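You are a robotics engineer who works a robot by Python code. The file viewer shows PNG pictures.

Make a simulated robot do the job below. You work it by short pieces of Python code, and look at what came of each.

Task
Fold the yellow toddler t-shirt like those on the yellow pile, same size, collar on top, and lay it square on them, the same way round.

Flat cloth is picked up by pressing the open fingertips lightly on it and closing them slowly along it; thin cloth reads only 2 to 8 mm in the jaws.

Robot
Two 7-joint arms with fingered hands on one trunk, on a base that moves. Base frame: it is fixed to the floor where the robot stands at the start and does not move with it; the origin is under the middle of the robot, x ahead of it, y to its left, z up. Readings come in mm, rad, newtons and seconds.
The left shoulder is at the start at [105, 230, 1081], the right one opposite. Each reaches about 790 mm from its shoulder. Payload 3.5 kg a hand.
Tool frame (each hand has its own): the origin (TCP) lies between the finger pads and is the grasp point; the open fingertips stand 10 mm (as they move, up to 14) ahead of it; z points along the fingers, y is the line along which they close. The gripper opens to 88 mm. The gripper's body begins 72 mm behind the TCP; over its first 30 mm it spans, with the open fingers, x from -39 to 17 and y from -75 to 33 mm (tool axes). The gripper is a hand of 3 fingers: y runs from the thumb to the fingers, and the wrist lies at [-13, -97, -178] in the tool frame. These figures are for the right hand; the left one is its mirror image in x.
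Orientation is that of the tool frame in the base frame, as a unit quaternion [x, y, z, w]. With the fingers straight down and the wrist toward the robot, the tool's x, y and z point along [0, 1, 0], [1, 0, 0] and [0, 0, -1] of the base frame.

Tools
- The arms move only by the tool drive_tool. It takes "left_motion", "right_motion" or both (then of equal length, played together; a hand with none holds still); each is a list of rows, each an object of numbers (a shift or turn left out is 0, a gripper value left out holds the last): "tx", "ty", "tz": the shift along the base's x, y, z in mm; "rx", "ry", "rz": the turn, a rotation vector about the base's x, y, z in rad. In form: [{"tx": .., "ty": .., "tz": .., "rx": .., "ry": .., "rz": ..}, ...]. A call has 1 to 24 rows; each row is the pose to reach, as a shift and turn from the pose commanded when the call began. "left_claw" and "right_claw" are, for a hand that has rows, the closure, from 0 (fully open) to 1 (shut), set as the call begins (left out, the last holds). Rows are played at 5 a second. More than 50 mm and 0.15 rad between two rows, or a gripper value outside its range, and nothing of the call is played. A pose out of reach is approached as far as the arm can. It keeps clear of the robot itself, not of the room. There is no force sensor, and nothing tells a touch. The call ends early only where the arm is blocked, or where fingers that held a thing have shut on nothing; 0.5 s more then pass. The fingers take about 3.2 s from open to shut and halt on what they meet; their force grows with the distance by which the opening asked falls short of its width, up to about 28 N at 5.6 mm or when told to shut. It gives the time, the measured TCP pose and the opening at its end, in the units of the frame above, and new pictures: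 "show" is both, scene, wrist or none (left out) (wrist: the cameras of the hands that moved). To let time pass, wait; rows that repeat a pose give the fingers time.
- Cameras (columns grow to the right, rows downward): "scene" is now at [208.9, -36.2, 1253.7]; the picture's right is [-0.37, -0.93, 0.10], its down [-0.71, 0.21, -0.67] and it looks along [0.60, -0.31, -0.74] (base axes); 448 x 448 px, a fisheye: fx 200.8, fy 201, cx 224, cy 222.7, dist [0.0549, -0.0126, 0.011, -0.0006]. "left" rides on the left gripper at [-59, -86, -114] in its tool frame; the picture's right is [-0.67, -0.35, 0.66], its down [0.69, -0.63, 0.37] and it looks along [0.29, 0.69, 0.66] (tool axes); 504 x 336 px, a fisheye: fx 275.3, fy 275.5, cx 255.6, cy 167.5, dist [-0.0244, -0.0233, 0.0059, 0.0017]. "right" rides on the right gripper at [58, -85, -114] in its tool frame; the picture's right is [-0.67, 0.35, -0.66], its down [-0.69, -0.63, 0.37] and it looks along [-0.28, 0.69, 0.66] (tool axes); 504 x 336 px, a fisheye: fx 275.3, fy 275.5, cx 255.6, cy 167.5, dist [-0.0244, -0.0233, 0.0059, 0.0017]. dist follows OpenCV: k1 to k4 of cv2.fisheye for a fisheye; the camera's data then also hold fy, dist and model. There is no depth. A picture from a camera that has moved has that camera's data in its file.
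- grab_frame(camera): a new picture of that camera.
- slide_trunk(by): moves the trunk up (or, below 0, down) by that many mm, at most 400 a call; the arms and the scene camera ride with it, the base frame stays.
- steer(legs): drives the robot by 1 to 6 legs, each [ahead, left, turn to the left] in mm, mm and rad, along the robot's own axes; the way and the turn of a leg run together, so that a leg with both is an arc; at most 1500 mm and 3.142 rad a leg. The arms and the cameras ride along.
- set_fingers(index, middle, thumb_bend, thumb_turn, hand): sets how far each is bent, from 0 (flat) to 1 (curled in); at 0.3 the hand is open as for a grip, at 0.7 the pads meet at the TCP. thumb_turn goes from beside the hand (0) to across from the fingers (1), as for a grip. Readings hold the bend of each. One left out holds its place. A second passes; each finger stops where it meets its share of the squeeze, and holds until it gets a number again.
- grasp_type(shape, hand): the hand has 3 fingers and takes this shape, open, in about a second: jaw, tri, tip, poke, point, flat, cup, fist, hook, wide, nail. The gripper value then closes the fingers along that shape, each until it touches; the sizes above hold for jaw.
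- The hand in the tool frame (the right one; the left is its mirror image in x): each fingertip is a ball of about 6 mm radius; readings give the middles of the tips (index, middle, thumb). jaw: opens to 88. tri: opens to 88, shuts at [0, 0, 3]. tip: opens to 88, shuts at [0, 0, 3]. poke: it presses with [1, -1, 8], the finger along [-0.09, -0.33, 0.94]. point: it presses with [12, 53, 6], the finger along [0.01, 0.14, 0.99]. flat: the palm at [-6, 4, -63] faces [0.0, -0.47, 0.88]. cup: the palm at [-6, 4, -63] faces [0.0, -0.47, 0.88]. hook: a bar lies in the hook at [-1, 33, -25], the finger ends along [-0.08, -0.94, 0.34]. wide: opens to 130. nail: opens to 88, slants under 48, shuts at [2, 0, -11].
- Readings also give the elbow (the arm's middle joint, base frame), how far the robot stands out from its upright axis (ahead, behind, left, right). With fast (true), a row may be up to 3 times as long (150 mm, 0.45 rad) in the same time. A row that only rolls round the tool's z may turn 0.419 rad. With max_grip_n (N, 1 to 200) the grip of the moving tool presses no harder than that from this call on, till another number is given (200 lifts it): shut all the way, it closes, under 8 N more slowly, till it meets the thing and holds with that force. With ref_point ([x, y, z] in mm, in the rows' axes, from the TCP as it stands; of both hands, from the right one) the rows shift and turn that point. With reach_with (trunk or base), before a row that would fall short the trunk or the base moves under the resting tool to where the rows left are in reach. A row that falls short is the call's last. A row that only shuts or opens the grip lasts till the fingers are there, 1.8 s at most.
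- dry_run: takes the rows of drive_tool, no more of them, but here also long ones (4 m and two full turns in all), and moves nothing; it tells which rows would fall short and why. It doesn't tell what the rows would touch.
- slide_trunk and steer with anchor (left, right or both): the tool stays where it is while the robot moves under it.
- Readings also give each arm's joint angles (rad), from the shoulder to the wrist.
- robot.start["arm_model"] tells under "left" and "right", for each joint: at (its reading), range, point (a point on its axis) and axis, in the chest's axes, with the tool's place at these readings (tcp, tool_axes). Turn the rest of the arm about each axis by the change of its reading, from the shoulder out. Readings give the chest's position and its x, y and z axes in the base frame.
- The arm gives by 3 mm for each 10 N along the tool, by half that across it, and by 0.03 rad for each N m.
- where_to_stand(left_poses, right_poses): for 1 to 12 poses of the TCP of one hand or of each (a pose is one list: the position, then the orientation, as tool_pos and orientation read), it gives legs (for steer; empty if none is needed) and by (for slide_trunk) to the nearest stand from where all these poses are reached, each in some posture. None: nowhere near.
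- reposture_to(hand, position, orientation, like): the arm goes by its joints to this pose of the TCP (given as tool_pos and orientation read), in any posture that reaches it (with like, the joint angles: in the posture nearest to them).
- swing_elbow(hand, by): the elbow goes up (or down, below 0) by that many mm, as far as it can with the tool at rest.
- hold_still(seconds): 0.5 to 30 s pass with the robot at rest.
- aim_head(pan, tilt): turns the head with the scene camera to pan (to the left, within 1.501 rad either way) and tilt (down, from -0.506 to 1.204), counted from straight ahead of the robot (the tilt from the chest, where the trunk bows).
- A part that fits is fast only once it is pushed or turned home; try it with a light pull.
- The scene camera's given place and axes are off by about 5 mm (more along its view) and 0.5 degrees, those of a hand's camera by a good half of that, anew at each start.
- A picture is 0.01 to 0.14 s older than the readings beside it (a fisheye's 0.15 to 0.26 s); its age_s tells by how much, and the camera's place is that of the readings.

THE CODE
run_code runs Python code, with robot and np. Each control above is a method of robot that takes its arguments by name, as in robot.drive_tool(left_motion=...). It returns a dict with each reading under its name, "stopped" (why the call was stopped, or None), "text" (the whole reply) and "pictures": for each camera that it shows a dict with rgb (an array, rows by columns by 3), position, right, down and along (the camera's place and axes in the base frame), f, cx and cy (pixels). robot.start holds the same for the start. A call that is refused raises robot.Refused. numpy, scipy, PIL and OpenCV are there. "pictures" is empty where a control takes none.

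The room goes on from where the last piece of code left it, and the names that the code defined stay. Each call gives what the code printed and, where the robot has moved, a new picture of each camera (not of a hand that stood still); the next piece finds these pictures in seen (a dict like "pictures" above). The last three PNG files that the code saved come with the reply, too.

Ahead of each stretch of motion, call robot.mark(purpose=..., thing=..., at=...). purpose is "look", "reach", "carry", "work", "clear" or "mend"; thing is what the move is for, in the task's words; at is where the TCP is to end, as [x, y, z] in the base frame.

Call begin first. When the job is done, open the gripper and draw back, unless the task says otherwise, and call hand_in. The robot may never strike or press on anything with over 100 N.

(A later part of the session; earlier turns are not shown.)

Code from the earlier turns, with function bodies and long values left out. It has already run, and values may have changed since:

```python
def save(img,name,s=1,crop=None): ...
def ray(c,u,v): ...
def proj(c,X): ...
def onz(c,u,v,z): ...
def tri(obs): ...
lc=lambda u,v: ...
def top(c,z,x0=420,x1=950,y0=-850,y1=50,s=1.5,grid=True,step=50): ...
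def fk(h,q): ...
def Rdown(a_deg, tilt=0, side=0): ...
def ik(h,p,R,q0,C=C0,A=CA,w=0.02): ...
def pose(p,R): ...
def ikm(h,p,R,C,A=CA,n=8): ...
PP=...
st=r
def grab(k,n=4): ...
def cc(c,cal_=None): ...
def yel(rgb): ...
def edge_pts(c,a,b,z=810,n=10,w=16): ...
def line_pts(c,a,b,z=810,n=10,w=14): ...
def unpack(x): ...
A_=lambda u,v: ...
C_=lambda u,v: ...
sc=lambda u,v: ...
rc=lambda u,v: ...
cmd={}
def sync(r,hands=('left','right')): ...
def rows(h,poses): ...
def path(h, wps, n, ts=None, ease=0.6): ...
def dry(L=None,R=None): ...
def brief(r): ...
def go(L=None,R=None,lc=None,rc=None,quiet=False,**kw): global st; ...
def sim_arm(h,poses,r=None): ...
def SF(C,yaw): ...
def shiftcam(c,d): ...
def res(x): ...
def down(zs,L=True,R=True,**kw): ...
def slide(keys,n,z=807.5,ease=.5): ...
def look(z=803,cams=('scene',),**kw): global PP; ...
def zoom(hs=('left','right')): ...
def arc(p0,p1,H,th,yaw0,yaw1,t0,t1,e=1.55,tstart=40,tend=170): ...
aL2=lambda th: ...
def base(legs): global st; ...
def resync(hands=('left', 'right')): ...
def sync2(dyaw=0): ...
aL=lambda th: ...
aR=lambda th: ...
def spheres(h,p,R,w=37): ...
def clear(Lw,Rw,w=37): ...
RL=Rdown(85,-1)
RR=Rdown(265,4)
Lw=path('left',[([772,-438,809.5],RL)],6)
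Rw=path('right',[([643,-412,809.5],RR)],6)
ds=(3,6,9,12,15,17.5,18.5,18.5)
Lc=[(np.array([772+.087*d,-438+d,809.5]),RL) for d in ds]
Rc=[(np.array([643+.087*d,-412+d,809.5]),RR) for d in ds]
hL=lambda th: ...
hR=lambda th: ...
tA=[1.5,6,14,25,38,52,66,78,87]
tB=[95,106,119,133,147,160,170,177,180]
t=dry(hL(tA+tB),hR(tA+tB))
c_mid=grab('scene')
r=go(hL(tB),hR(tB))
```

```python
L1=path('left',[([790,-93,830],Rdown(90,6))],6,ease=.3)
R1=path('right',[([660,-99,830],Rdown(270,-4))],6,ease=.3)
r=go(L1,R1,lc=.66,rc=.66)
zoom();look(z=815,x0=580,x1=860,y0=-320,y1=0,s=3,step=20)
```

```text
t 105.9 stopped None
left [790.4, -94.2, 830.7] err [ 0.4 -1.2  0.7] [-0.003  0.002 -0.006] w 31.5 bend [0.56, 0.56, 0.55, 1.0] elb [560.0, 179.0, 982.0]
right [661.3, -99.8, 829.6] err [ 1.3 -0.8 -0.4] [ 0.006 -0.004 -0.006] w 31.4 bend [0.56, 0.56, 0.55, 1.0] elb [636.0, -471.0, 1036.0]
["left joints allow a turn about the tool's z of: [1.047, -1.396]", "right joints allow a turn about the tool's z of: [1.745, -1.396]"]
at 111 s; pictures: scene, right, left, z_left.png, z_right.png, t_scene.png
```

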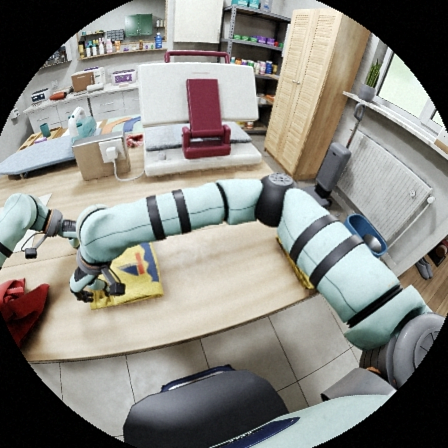

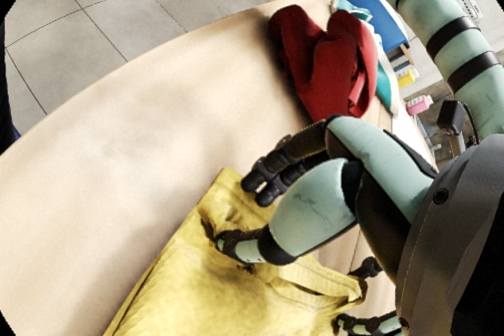

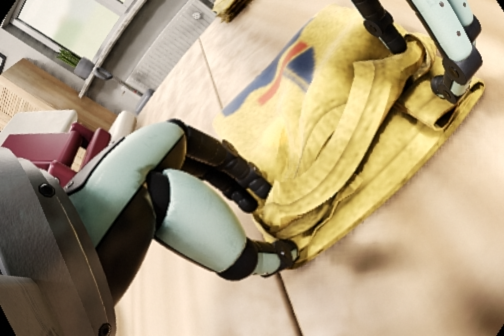

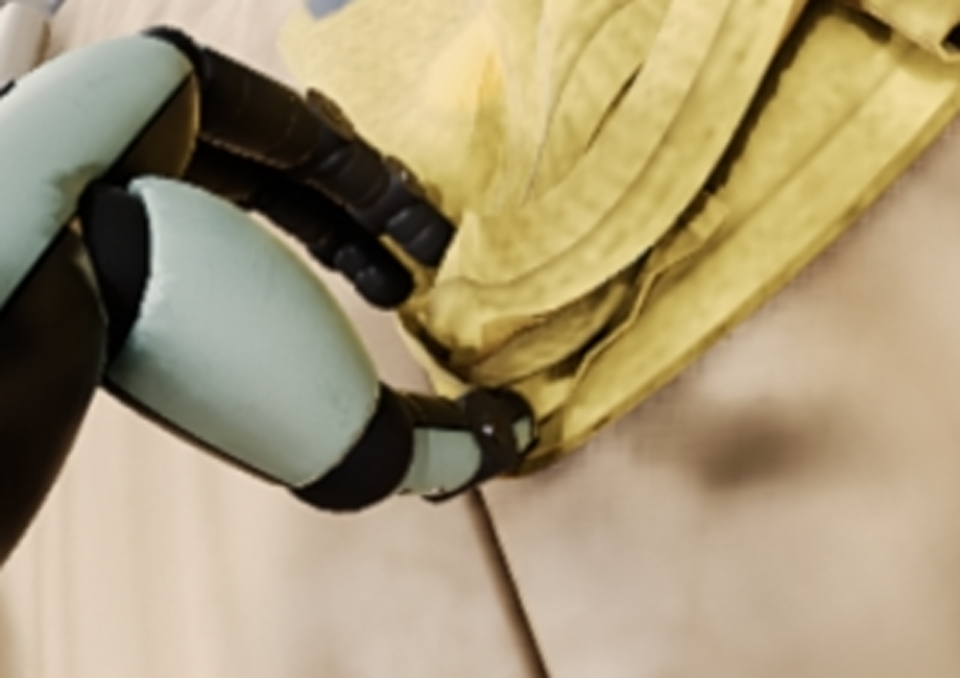

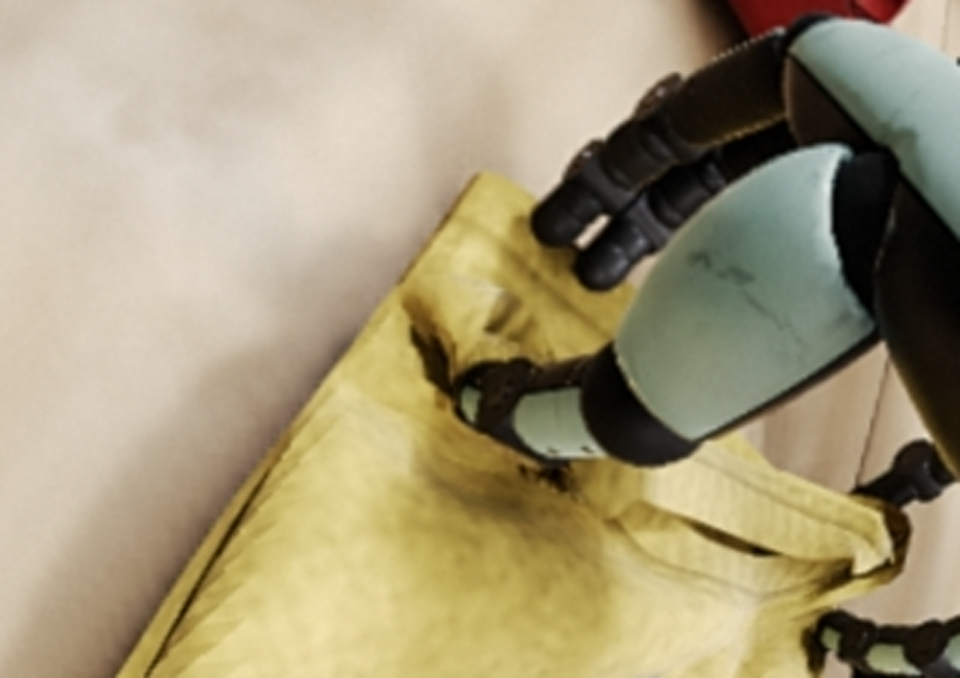

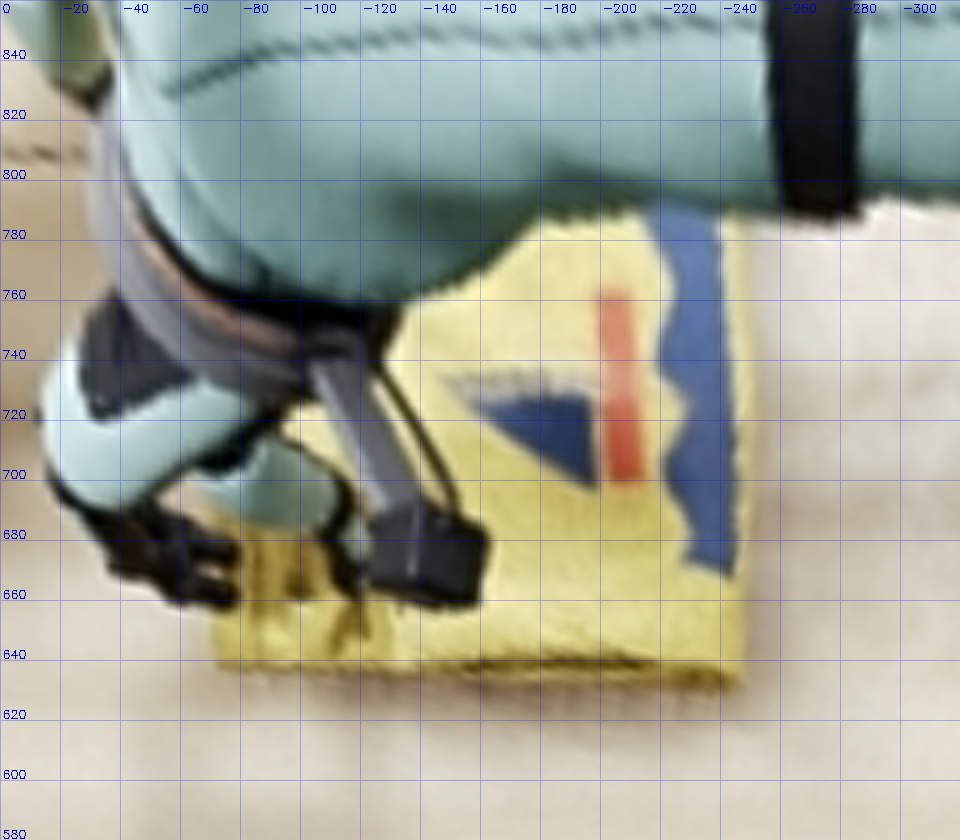

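```python
L1=path('left',[([788,-70,829.5],Rdown(90,-2)),([786,-30,829],Rdown(90,-3))],9,ease=.3)
R1=path('right',[([664,-76,829.5],Rdown(270,3)),([670,-34,829],Rdown(270,4))],9,ease=.3)
t=dry(L1,R1)
r=go(L1,R1)
zoom();look(z=815,x0=580,x1=860,y0=-320,y1=0,s=3,step=20)
```

```text
DRY every row is in reach
left fingertips at the last pose, as now bent (base frame): [[781.0, -52.0, 825.0], [795.0, -52.0, 825.0], [786.0, -9.0, 828.0]]
right fingertips at the last pose, as now bent (base frame): [[666.0, -13.0, 827.0], [681.0, -13.0, 827.0], [671.0, -56.0, 825.0]]
t 117.2 stopped None
left [786.5, -31.5, 829.4] err [ 0.5 -1.5  0.4] [ 0.002  0.006 -0.006] w 31.5 bend [0.56, 0.56, 0.55, 1.0] elb [549.0, 200.0, 1004.0]
right [670.5, -34.1, 828.7] err [ 0.5 -0.1 -0.3] [ 0.002  0.    -0.004] w 31.5 bend [0.56, 0.56, 0.55, 1.0] elb [629.0, -428.0, 1012.0]
["left joints allow a turn about the tool's z of: [1.047, -1.396]", "right joints allow a turn about the tool's z of: [1.745, -1.047]"]
at 118 s; pictures: scene, right, left, z_left.png, z_right.png, t_scene.png
```

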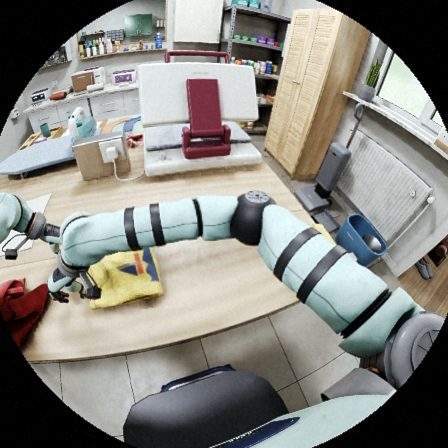

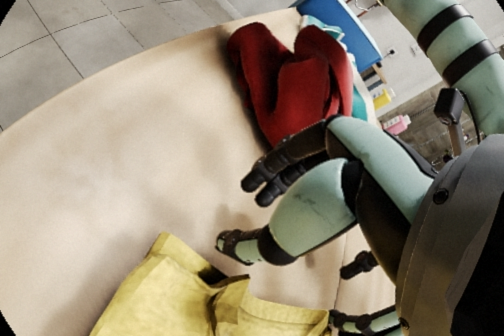

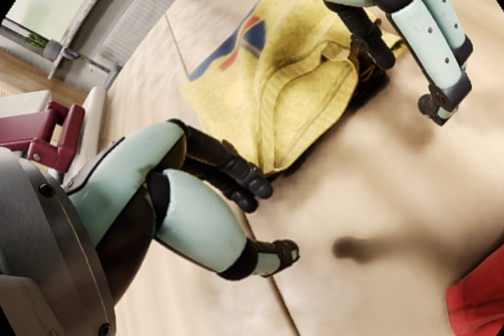

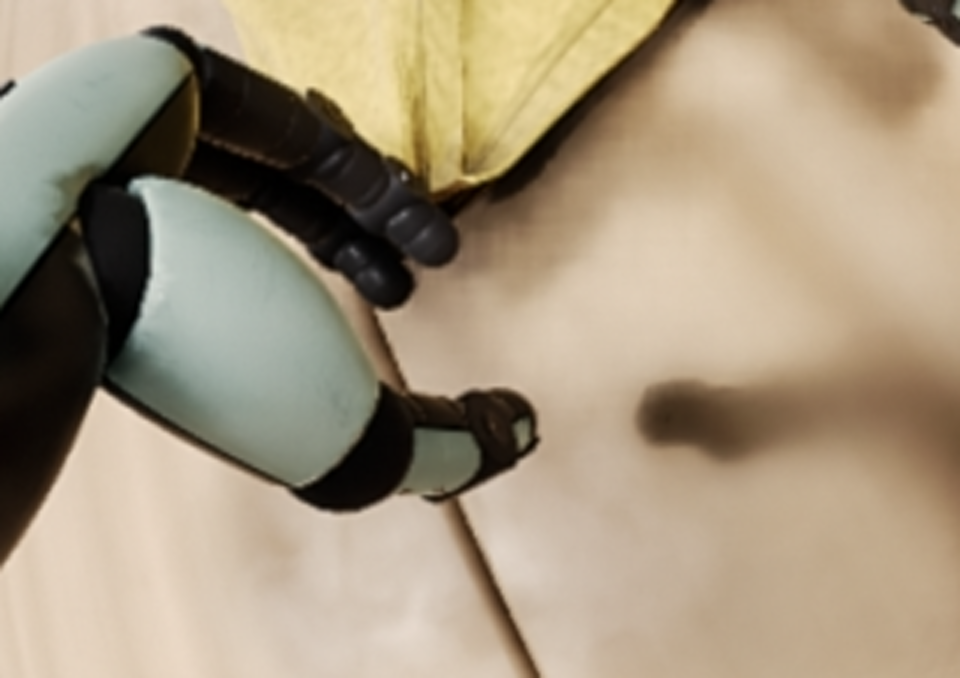

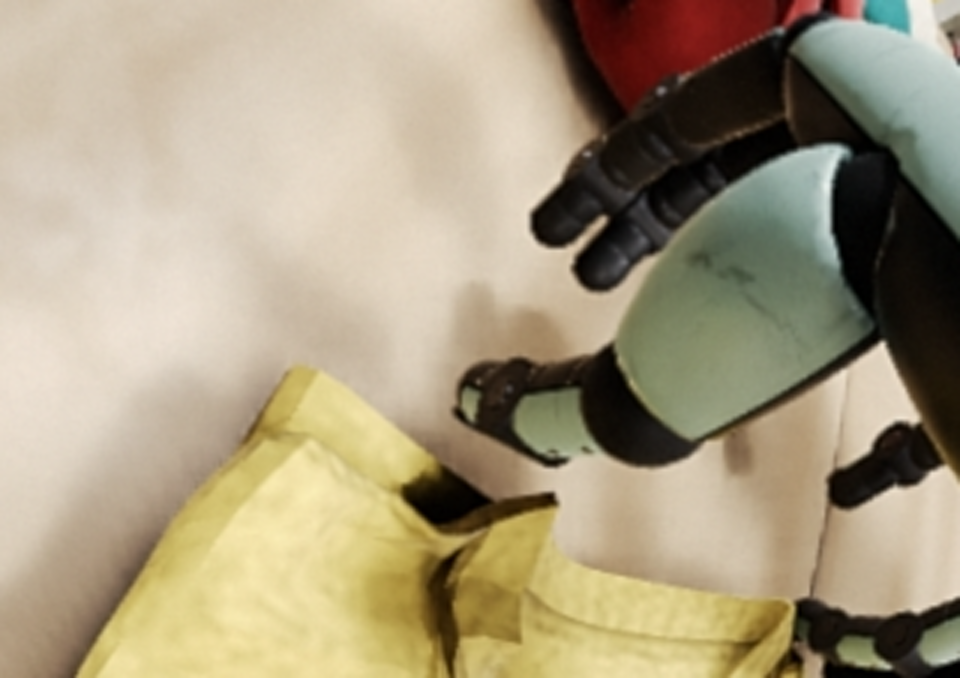

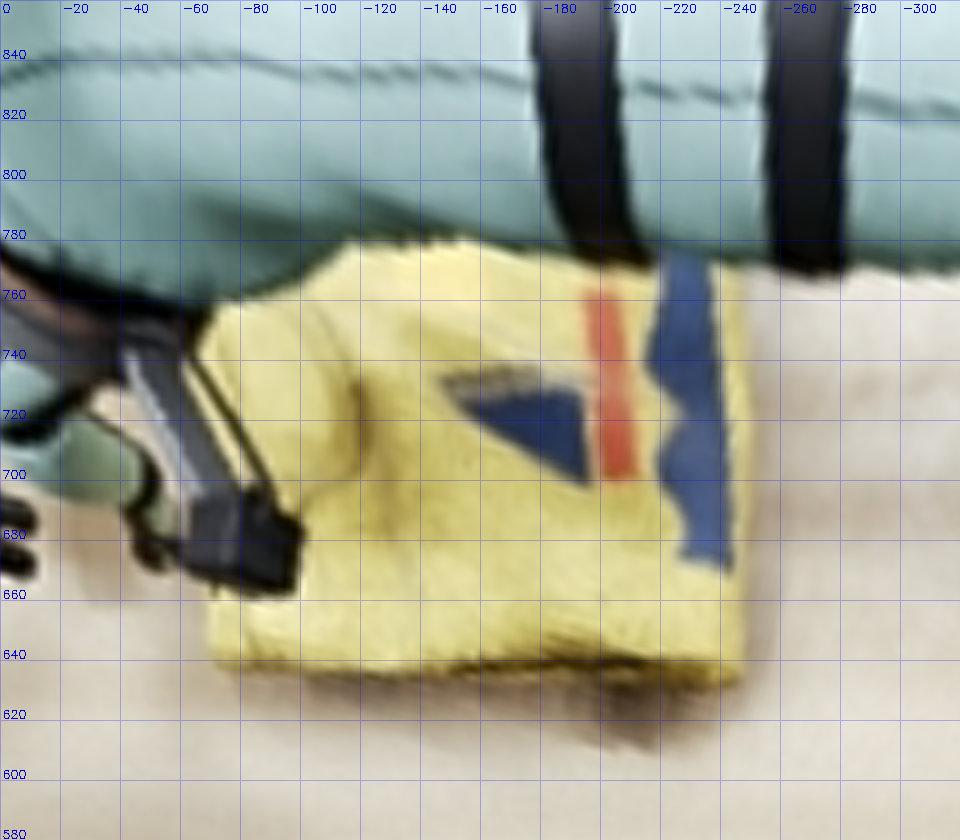

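```python
Lw=path('left',[([782,-22,858],Rdown(98,-2)),([735,35,895],Rdown(180,1))],14,ts=[.18,1],ease=.3)
Rw=path('right',[([672,-36,858],Rdown(270,2)),([700,-180,895],Rdown(270)),([735,-350,895],Rdown(270))],14,ts=[.18,.58,1],ease=.3)
t=dry(Lw,Rw);c1=clear(Lw,Rw,60);sim_arm('left',Lw)
r_=dict(st);r_['chest position']=np.array(st['chest position'])+[-10,-190,0]
sim_arm('left',[(np.array([725,-155,895]),Rdown(180)),(np.array([725,-155,815]),Rdown(180)),(np.array([710,-280,815]),Rdown(135)),(np.array([690,-400,815]),Rdown(88)),(np.array([740,-330,812]),Rdown(88)),(np.array([740,-330,950]),Rdown(88)),(np.array([600,-580,950]),Rdown(88)),(np.array([660,-580,845]),Rdown(88))],r_)
sim_arm('right',[(np.array([725,-540,895]),Rdown(270)),(np.array([740,-470,812]),Rdown(268)),(np.array([740,-470,950]),Rdown(268)),(np.array([600,-730,950]),Rdown(268)),(np.array([660,-730,845]),Rdown(268)),(np.array([660,-790,870]),Rdown(268))],r_)
```

```text
DRY every row is in reach
left fingertips at the last pose, as now bent (base frame): [[756.0, 29.0, 893.0], [756.0, 43.0, 893.0], [713.0, 34.0, 893.0]]
right fingertips at the last pose, as now bent (base frame): [[731.0, -329.0, 892.0], [746.0, -329.0, 892.0], [736.0, -372.0, 892.0]]
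clearance [48, 45, 42, 39, 49, 59, 77, 104, 135, 169, 198, 220, 240, 259]
left (err,elbow z) [(0, 1005), (0, 1011), (0, 1015), (0, 1019), (0, 1025), (0, 1032), (0, 1040), (0, 1048), (0, 1055), (0, 1059), (0, 1062), (0, 1064), (0, 1066), (0, 1067)] [ 1.09  1.51 -0.74  2.24  1.46 -1.48  1.53]
left (err,elbow z) [(0, 1056), (0, 1014), (0, 1000), (0, 1013), (0, 1006), (0, 1056), (0, 1135), (0, 1052)] [ 1.76  0.43 -1.37  1.57  1.87 -0.97  0.12]
right (err,elbow z) [(0, 1037), (0, 989), (0, 1045), (0, 1025), (0, 949), (0, 977)] [ 0.48  1.29  0.02  1.75  2.56 -1.93 -0.5 ]
at 118 s; pictures: scene
```

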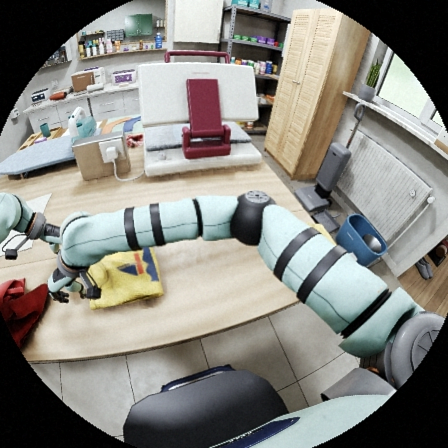

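```python
Lw=path('left',[([782,-22,858],Rdown(98,-2)),([740,35,900],Rdown(180,1))],14,ts=[.18,1],ease=.3)
robot.mark(purpose="reach",thing="folded yellow t-shirt, to turn it like the pile",at=[725,-155,815])
r=go(Lw,Rw,lc=0,rc=.45)
b0=st['robot x, y, heading']
r=base([[-15,-190,0]]);print(r['stopped'],r['robot x, y, heading'],r['chest position']);sync2(r['robot x, y, heading'][2]-b0[2])
look(z=815,cams=('scene','left'),x0=580,x1=860,y0=-320,y1=0,s=3,step=20)
save(PP['scene']['rgb'],'c.png',5,(10,190,290,360))
```

```text
t 121.7 stopped None
left [740.4, 33.3, 900.3] err [ 0.4 -1.7  0.3] [ 0.    -0.002 -0.007] w 87.0 bend [0.31, 0.3, 0.33, 0.98] elb [456.0, 270.0, 1095.0]
right [735.5, -350.1, 894.6] err [ 0.5 -0.1 -0.4] [0.    0.002 0.   ] w 46.9 bend [0.48, 0.48, 0.5, 1.0] elb [565.0, -671.0, 1055.0]
["left joints allow a turn about the tool's z of: [2.094, -1.047]", "right joints allow a turn about the tool's z of: [3.142, -0.873]"]
None [210.6, -435.4, 0.0] [261.9, -434.7, 1060.3]
left [ 724.8 -158.5  900.3] [725.4, -160.5, 900.9]
right [ 720.9 -543.   895.4] [721.2, -544.0, 894.6]
at 124 s; pictures: scene, right, left, t_scene.png, t_left.png, c.png
```

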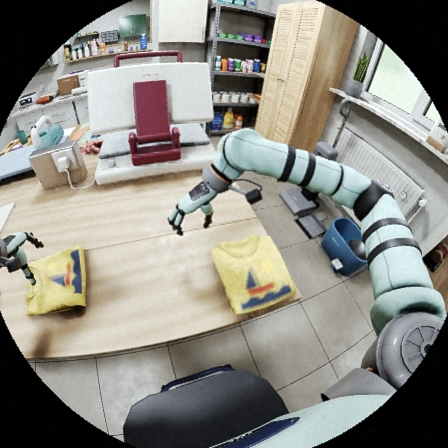

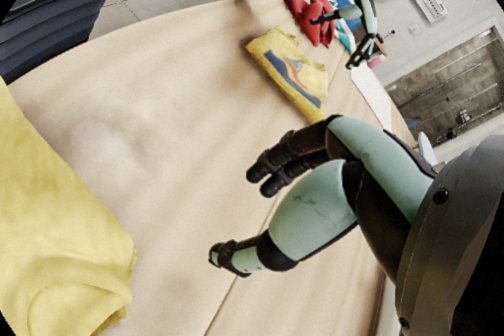

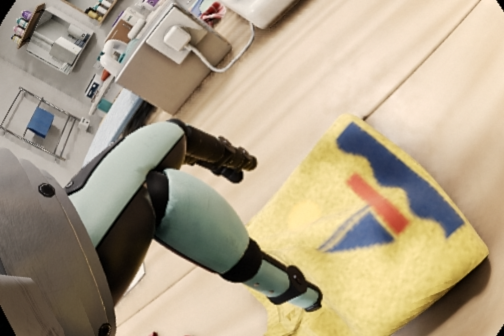

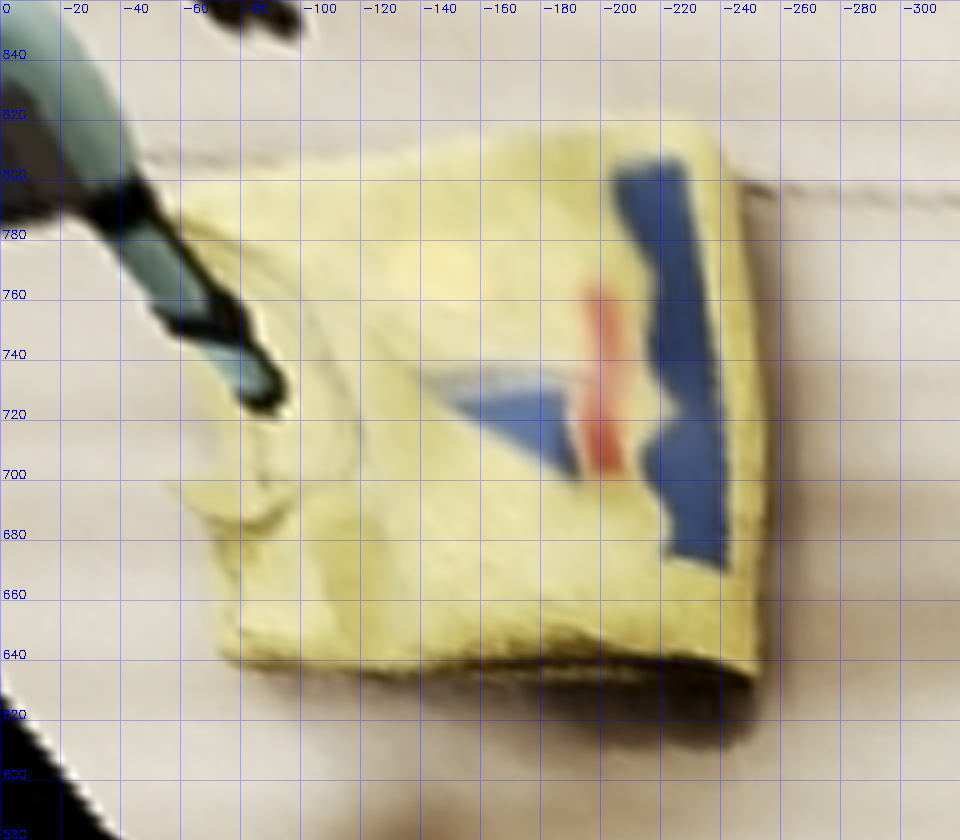

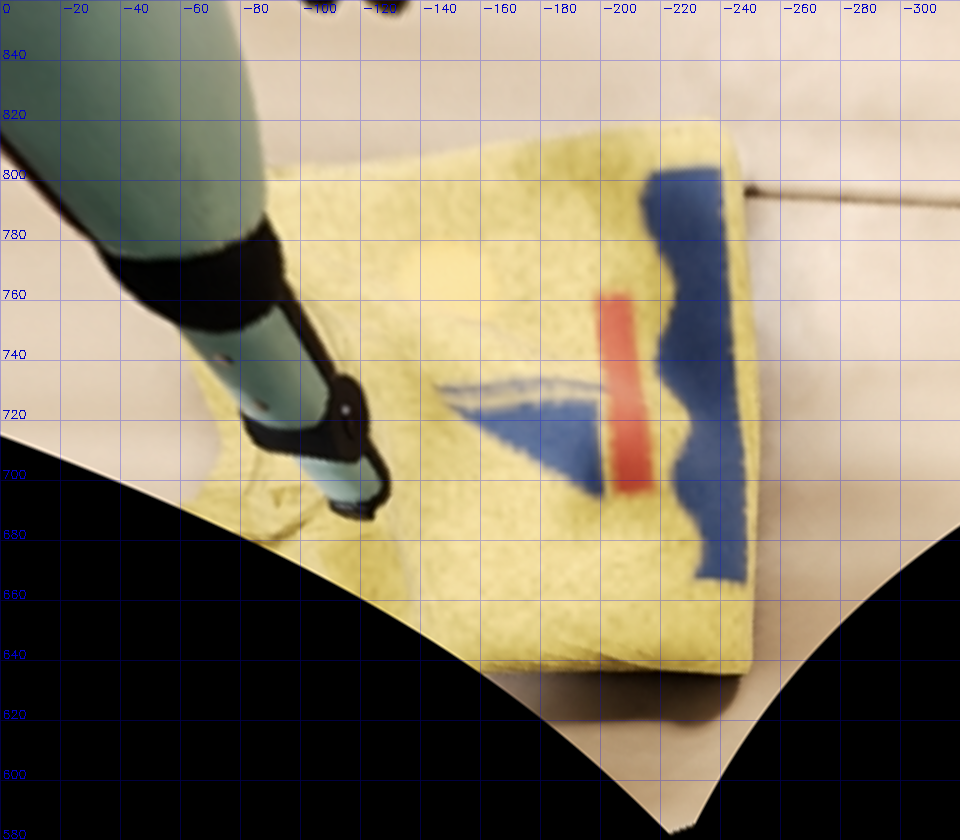

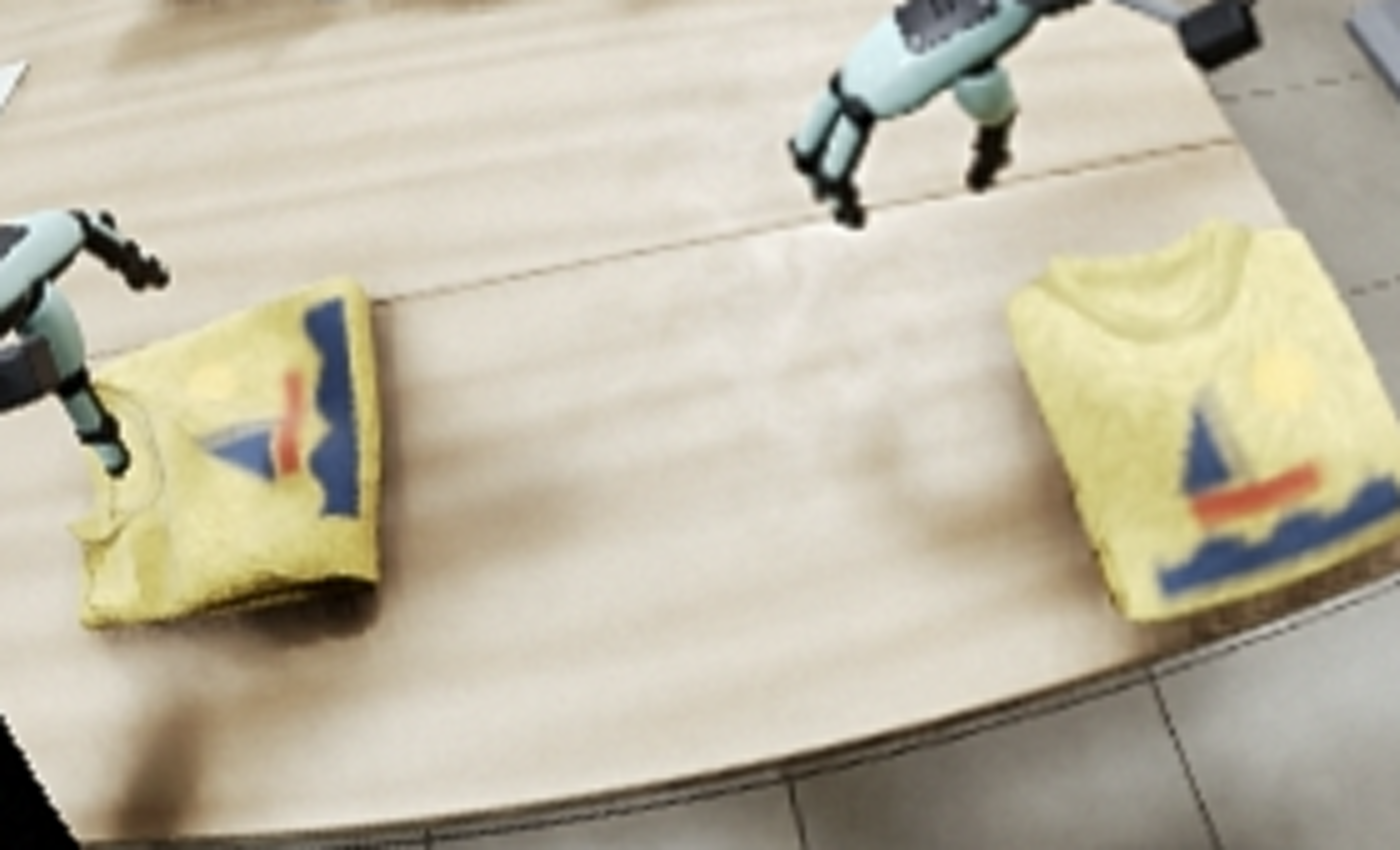

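```python
Lw=path('left',[([722,-163,814],Rdown(181,1))],6)
r=go(Lw,None);zoom(('left',))
```

```text
t 125.4 stopped None
left [722.5, -164.2, 816.7] err [ 0.5 -1.2  2.7] [-0.     0.    -0.006] w 82.2 bend [0.31, 0.3, 0.33, 0.98] elb [451.0, 74.0, 1050.0]
right [721.0, -542.9, 894.8] err [ 0.1  0.1 -0.6] [0.002 0.002 0.001] w 46.9 bend [0.48, 0.48, 0.5, 1.0] elb [551.0, -864.0, 1055.0]
["left joints allow a turn about the tool's z of: [2.793, -0.873]"]
at 125 s; pictures: scene, left, z_left.png
```

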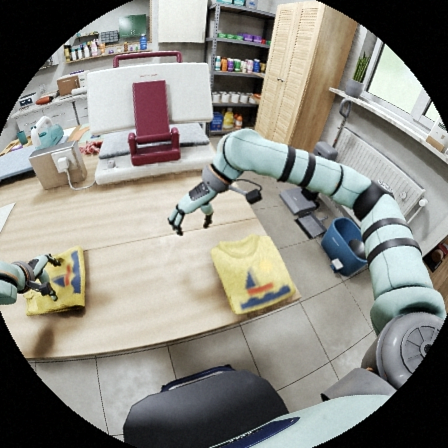

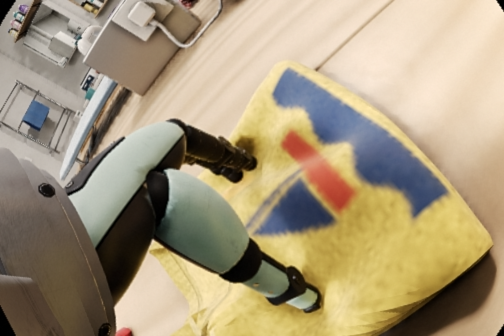

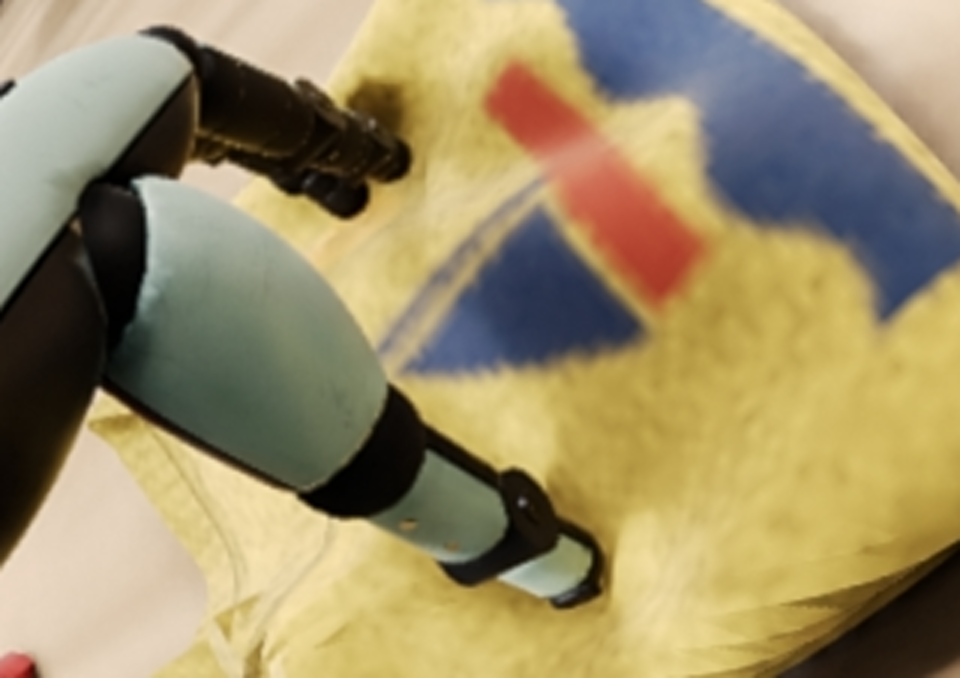

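```python
full=path('left',[([692,-390,814],Rdown(87.5,1))],19,ease=.3)
t=dry(full,None);c1=clear(full,[cmd['right']]*19,88)
robot.mark(purpose="carry",thing="folded yellow t-shirt, slid and turned beside the pile",at=[692,-390,816])
Lw=path('left',[full[5]],7,ease=.4)
r=go(Lw,None);zoom(('left',));save(grab('scene')['rgb'],'c.png',6,(10,210,210,350))
```

```text
DRY every row is in reach
left fingertips at the last pose, as now bent (base frame): [[685.0, -438.0, 812.0], [700.0, -441.0, 812.0], [696.0, -339.0, 812.0]]
clearance [232, 232, 231, 231, 217, 199, 181, 162, 144, 126, 108, 92, 77, 64, 52, 43, 35, 28, 23]
t 127.4 stopped None
left [713.8, -229.0, 816.6] err [ 0.5 -0.4  2.6] [ 0.003 -0.004 -0.004] w 81.4 bend [0.31, 0.3, 0.35, 0.97] elb [470.0, 63.0, 1038.0]
right [721.2, -542.7, 894.8] err [ 0.3  0.3 -0.6] [-0.     0.002  0.001] w 46.9 bend [0.48, 0.48, 0.5, 1.0] elb [552.0, -864.0, 1055.0]
["left joints allow a turn about the tool's z of: [4.887, -1.222]"]
at 131 s; pictures: scene, left, z_left.png, c.png
```

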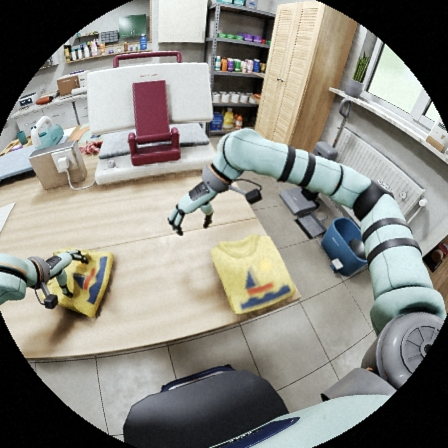

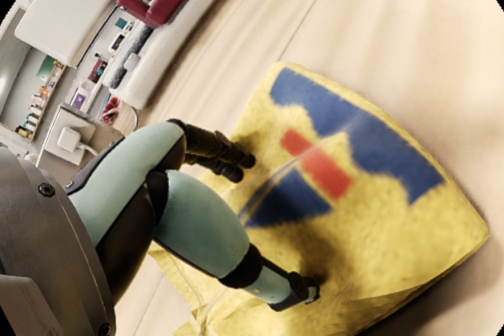

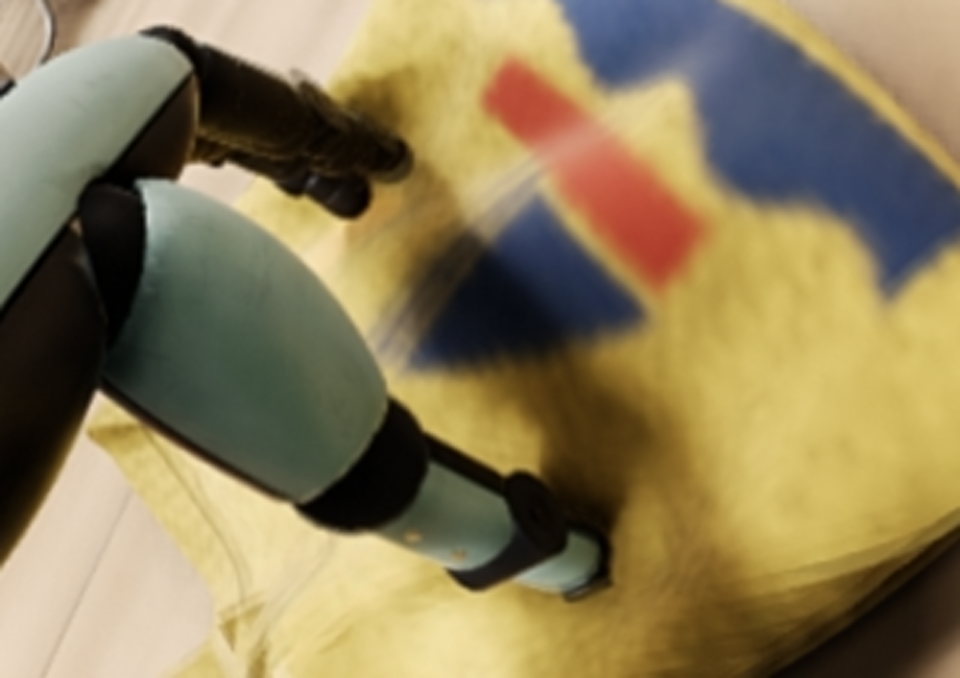

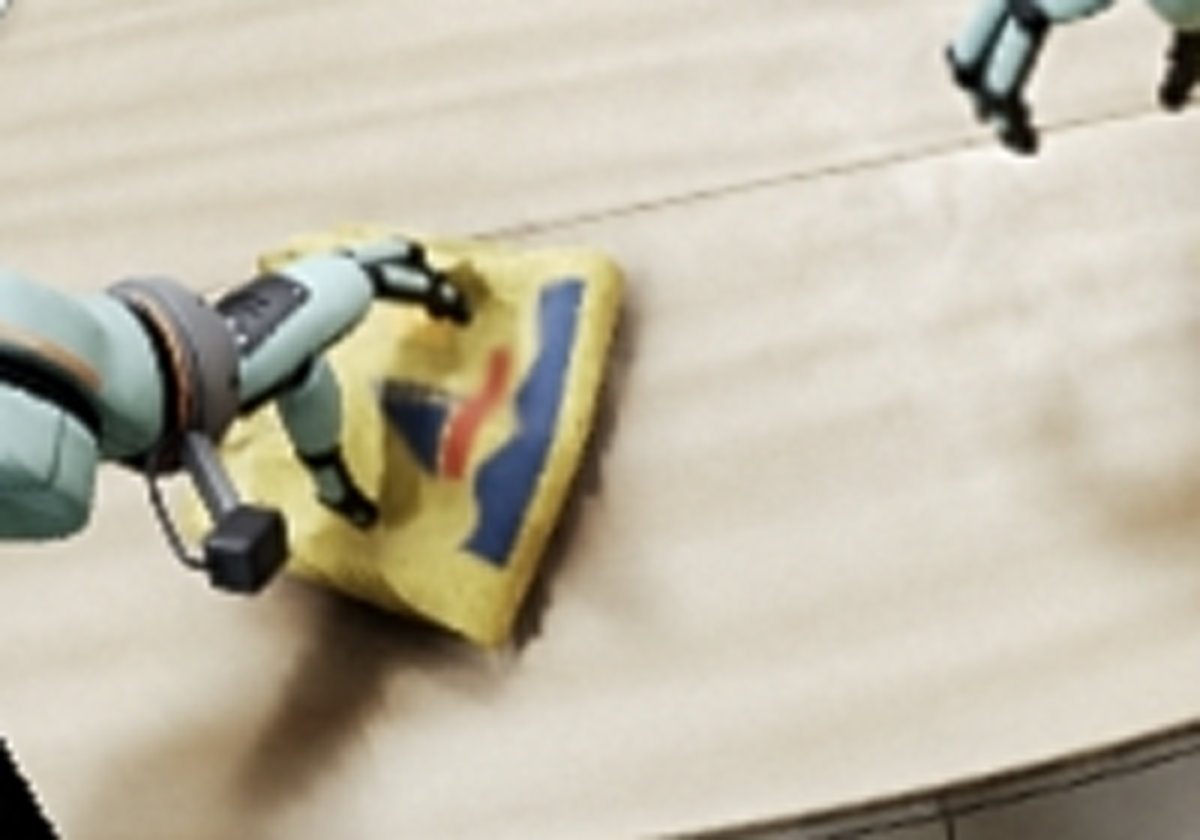

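```python
Lw=path('left',[([692,-383,814.7],Rdown(86.5,1))],14,ease=.45)
r=go(Lw,None)
look(z=818,cams=('scene','left','right'),x0=490,x1=830,y0=-780,y1=-260,s=2.4,step=20)
```

```text
t 135.9 stopped None
left [692.4, -383.7, 817.0] err [ 0.4 -0.7  2.3] [-0.003  0.002 -0.003] w 75.4 bend [0.37, 0.29, 0.38, 0.97] elb [566.0, -34.0, 1003.0]
right [721.3, -542.9, 894.8] err [ 0.4  0.1 -0.6] [0.002 0.002 0.001] w 46.9 bend [0.48, 0.48, 0.5, 1.0] elb [551.0, -864.0, 1055.0]
["left joints allow a turn about the tool's z of: [1.571, -2.094]"]
at 141 s; pictures: scene, left, t_scene.png, t_left.png, t_right.png
```

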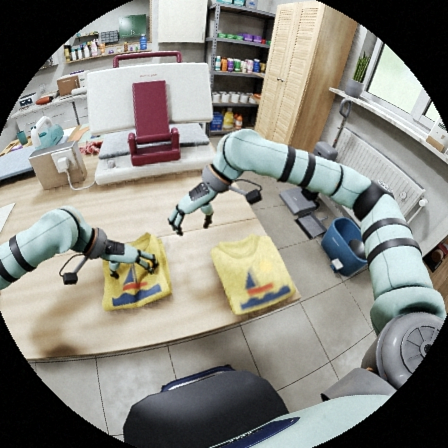

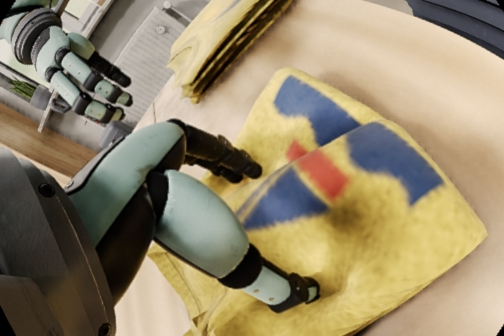

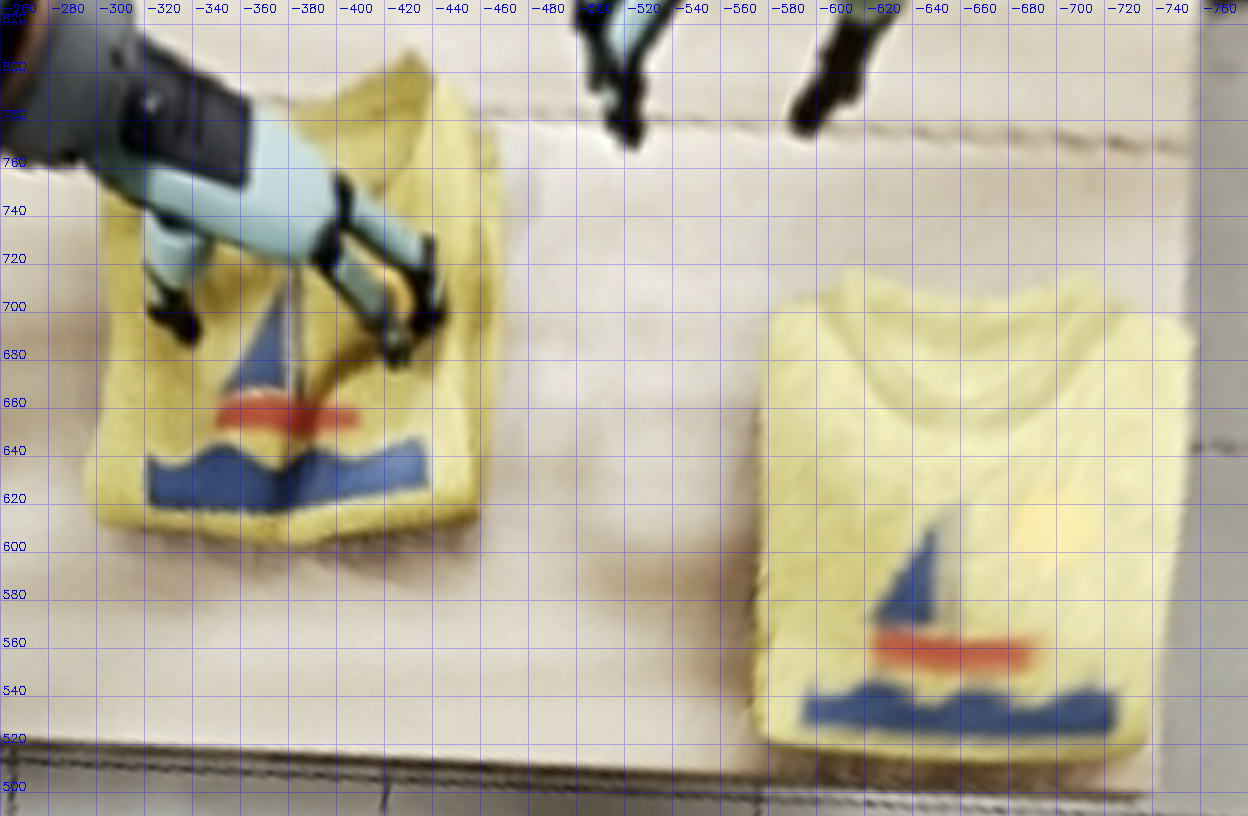

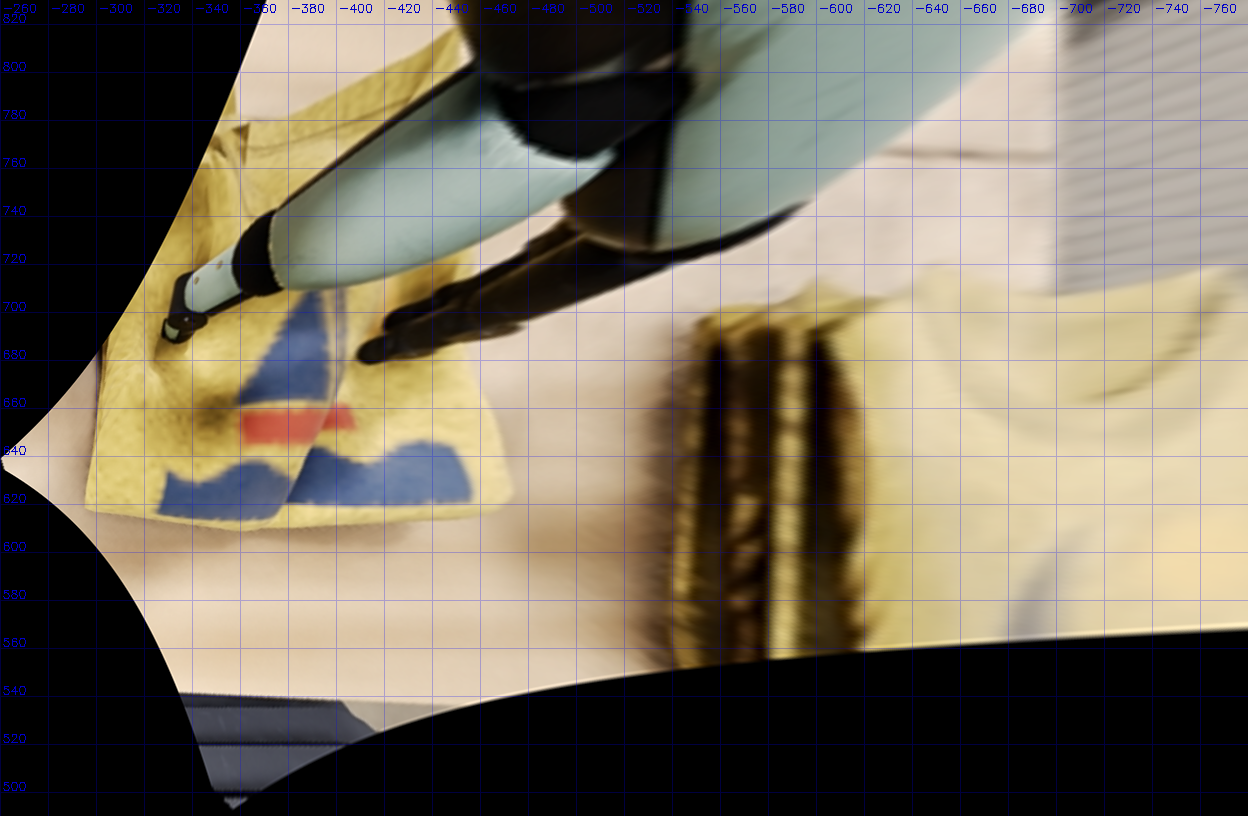

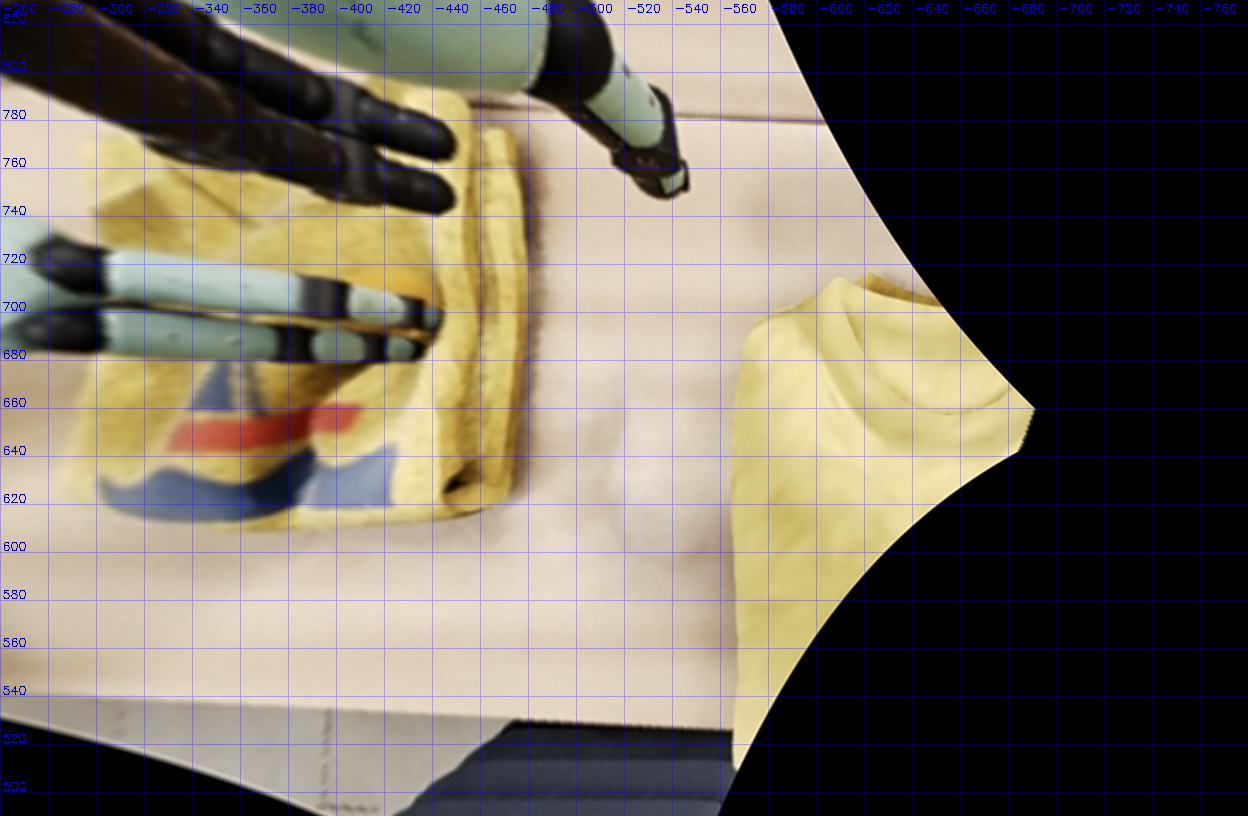

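```python
RL=Rdown(88,3);RR=Rdown(268,3)
p,Rl=cmd['left']
Lw=[(p+[0,0,dz],Rl) for dz in (1.5,3,5,9,20,38)]
robot.mark(purpose="reach",thing="both sides of the folded yellow t-shirt",at=[725,-315,812])
r=go(Lw,None)
Lw=path('left',[([725,-312,872],RL)],7);Rw=path('right',[([722,-462,872],RR)],7)
clear(Lw,Rw,60)
r=go(Lw,Rw,lc=.52,rc=.52)
look(z=815,cams=('scene','left','right'),x0=580,x1=830,y0=-520,y1=-260,s=3.5,step=20)
```

```text
t 143.8 stopped None
left [692.5, -383.2, 852.6] err [ 0.5 -0.2 -0.1] [-0.003  0.002 -0.005] w 85.8 bend [0.31, 0.3, 0.3, 0.97] elb [569.0, -32.0, 1024.0]
right [721.4, -543.1, 894.7] err [ 0.5 -0.1 -0.7] [0.002 0.002 0.001] w 46.9 bend [0.48, 0.48, 0.5, 1.0] elb [551.0, -864.0, 1056.0]
["left joints allow a turn about the tool's z of: [1.222, -2.094]"]
clearance [34, 32, 29, 27, 24, 22, 21]
t 145.6 stopped None
left [725.4, -311.1, 871.9] err [ 0.4  0.9 -0.1] [-0.006 -0.001 -0.003] w 41.8 bend [0.51, 0.51, 0.51, 1.0] elb [541.0, 5.0, 1032.0]
right [723.0, -462.2, 871.0] err [ 1.  -0.2 -1. ] [-0.004  0.001 -0.001] w 41.8 bend [0.51, 0.51, 0.51, 1.0] elb [582.0, -816.0, 1032.0]
["left joints allow a turn about the tool's z of: [0.873, -3.316]", "right joints allow a turn about the tool's z of: [2.793, -1.222]"]
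at 146 s; pictures: scene, right, left, t_scene.png, t_left.png, t_right.png
```

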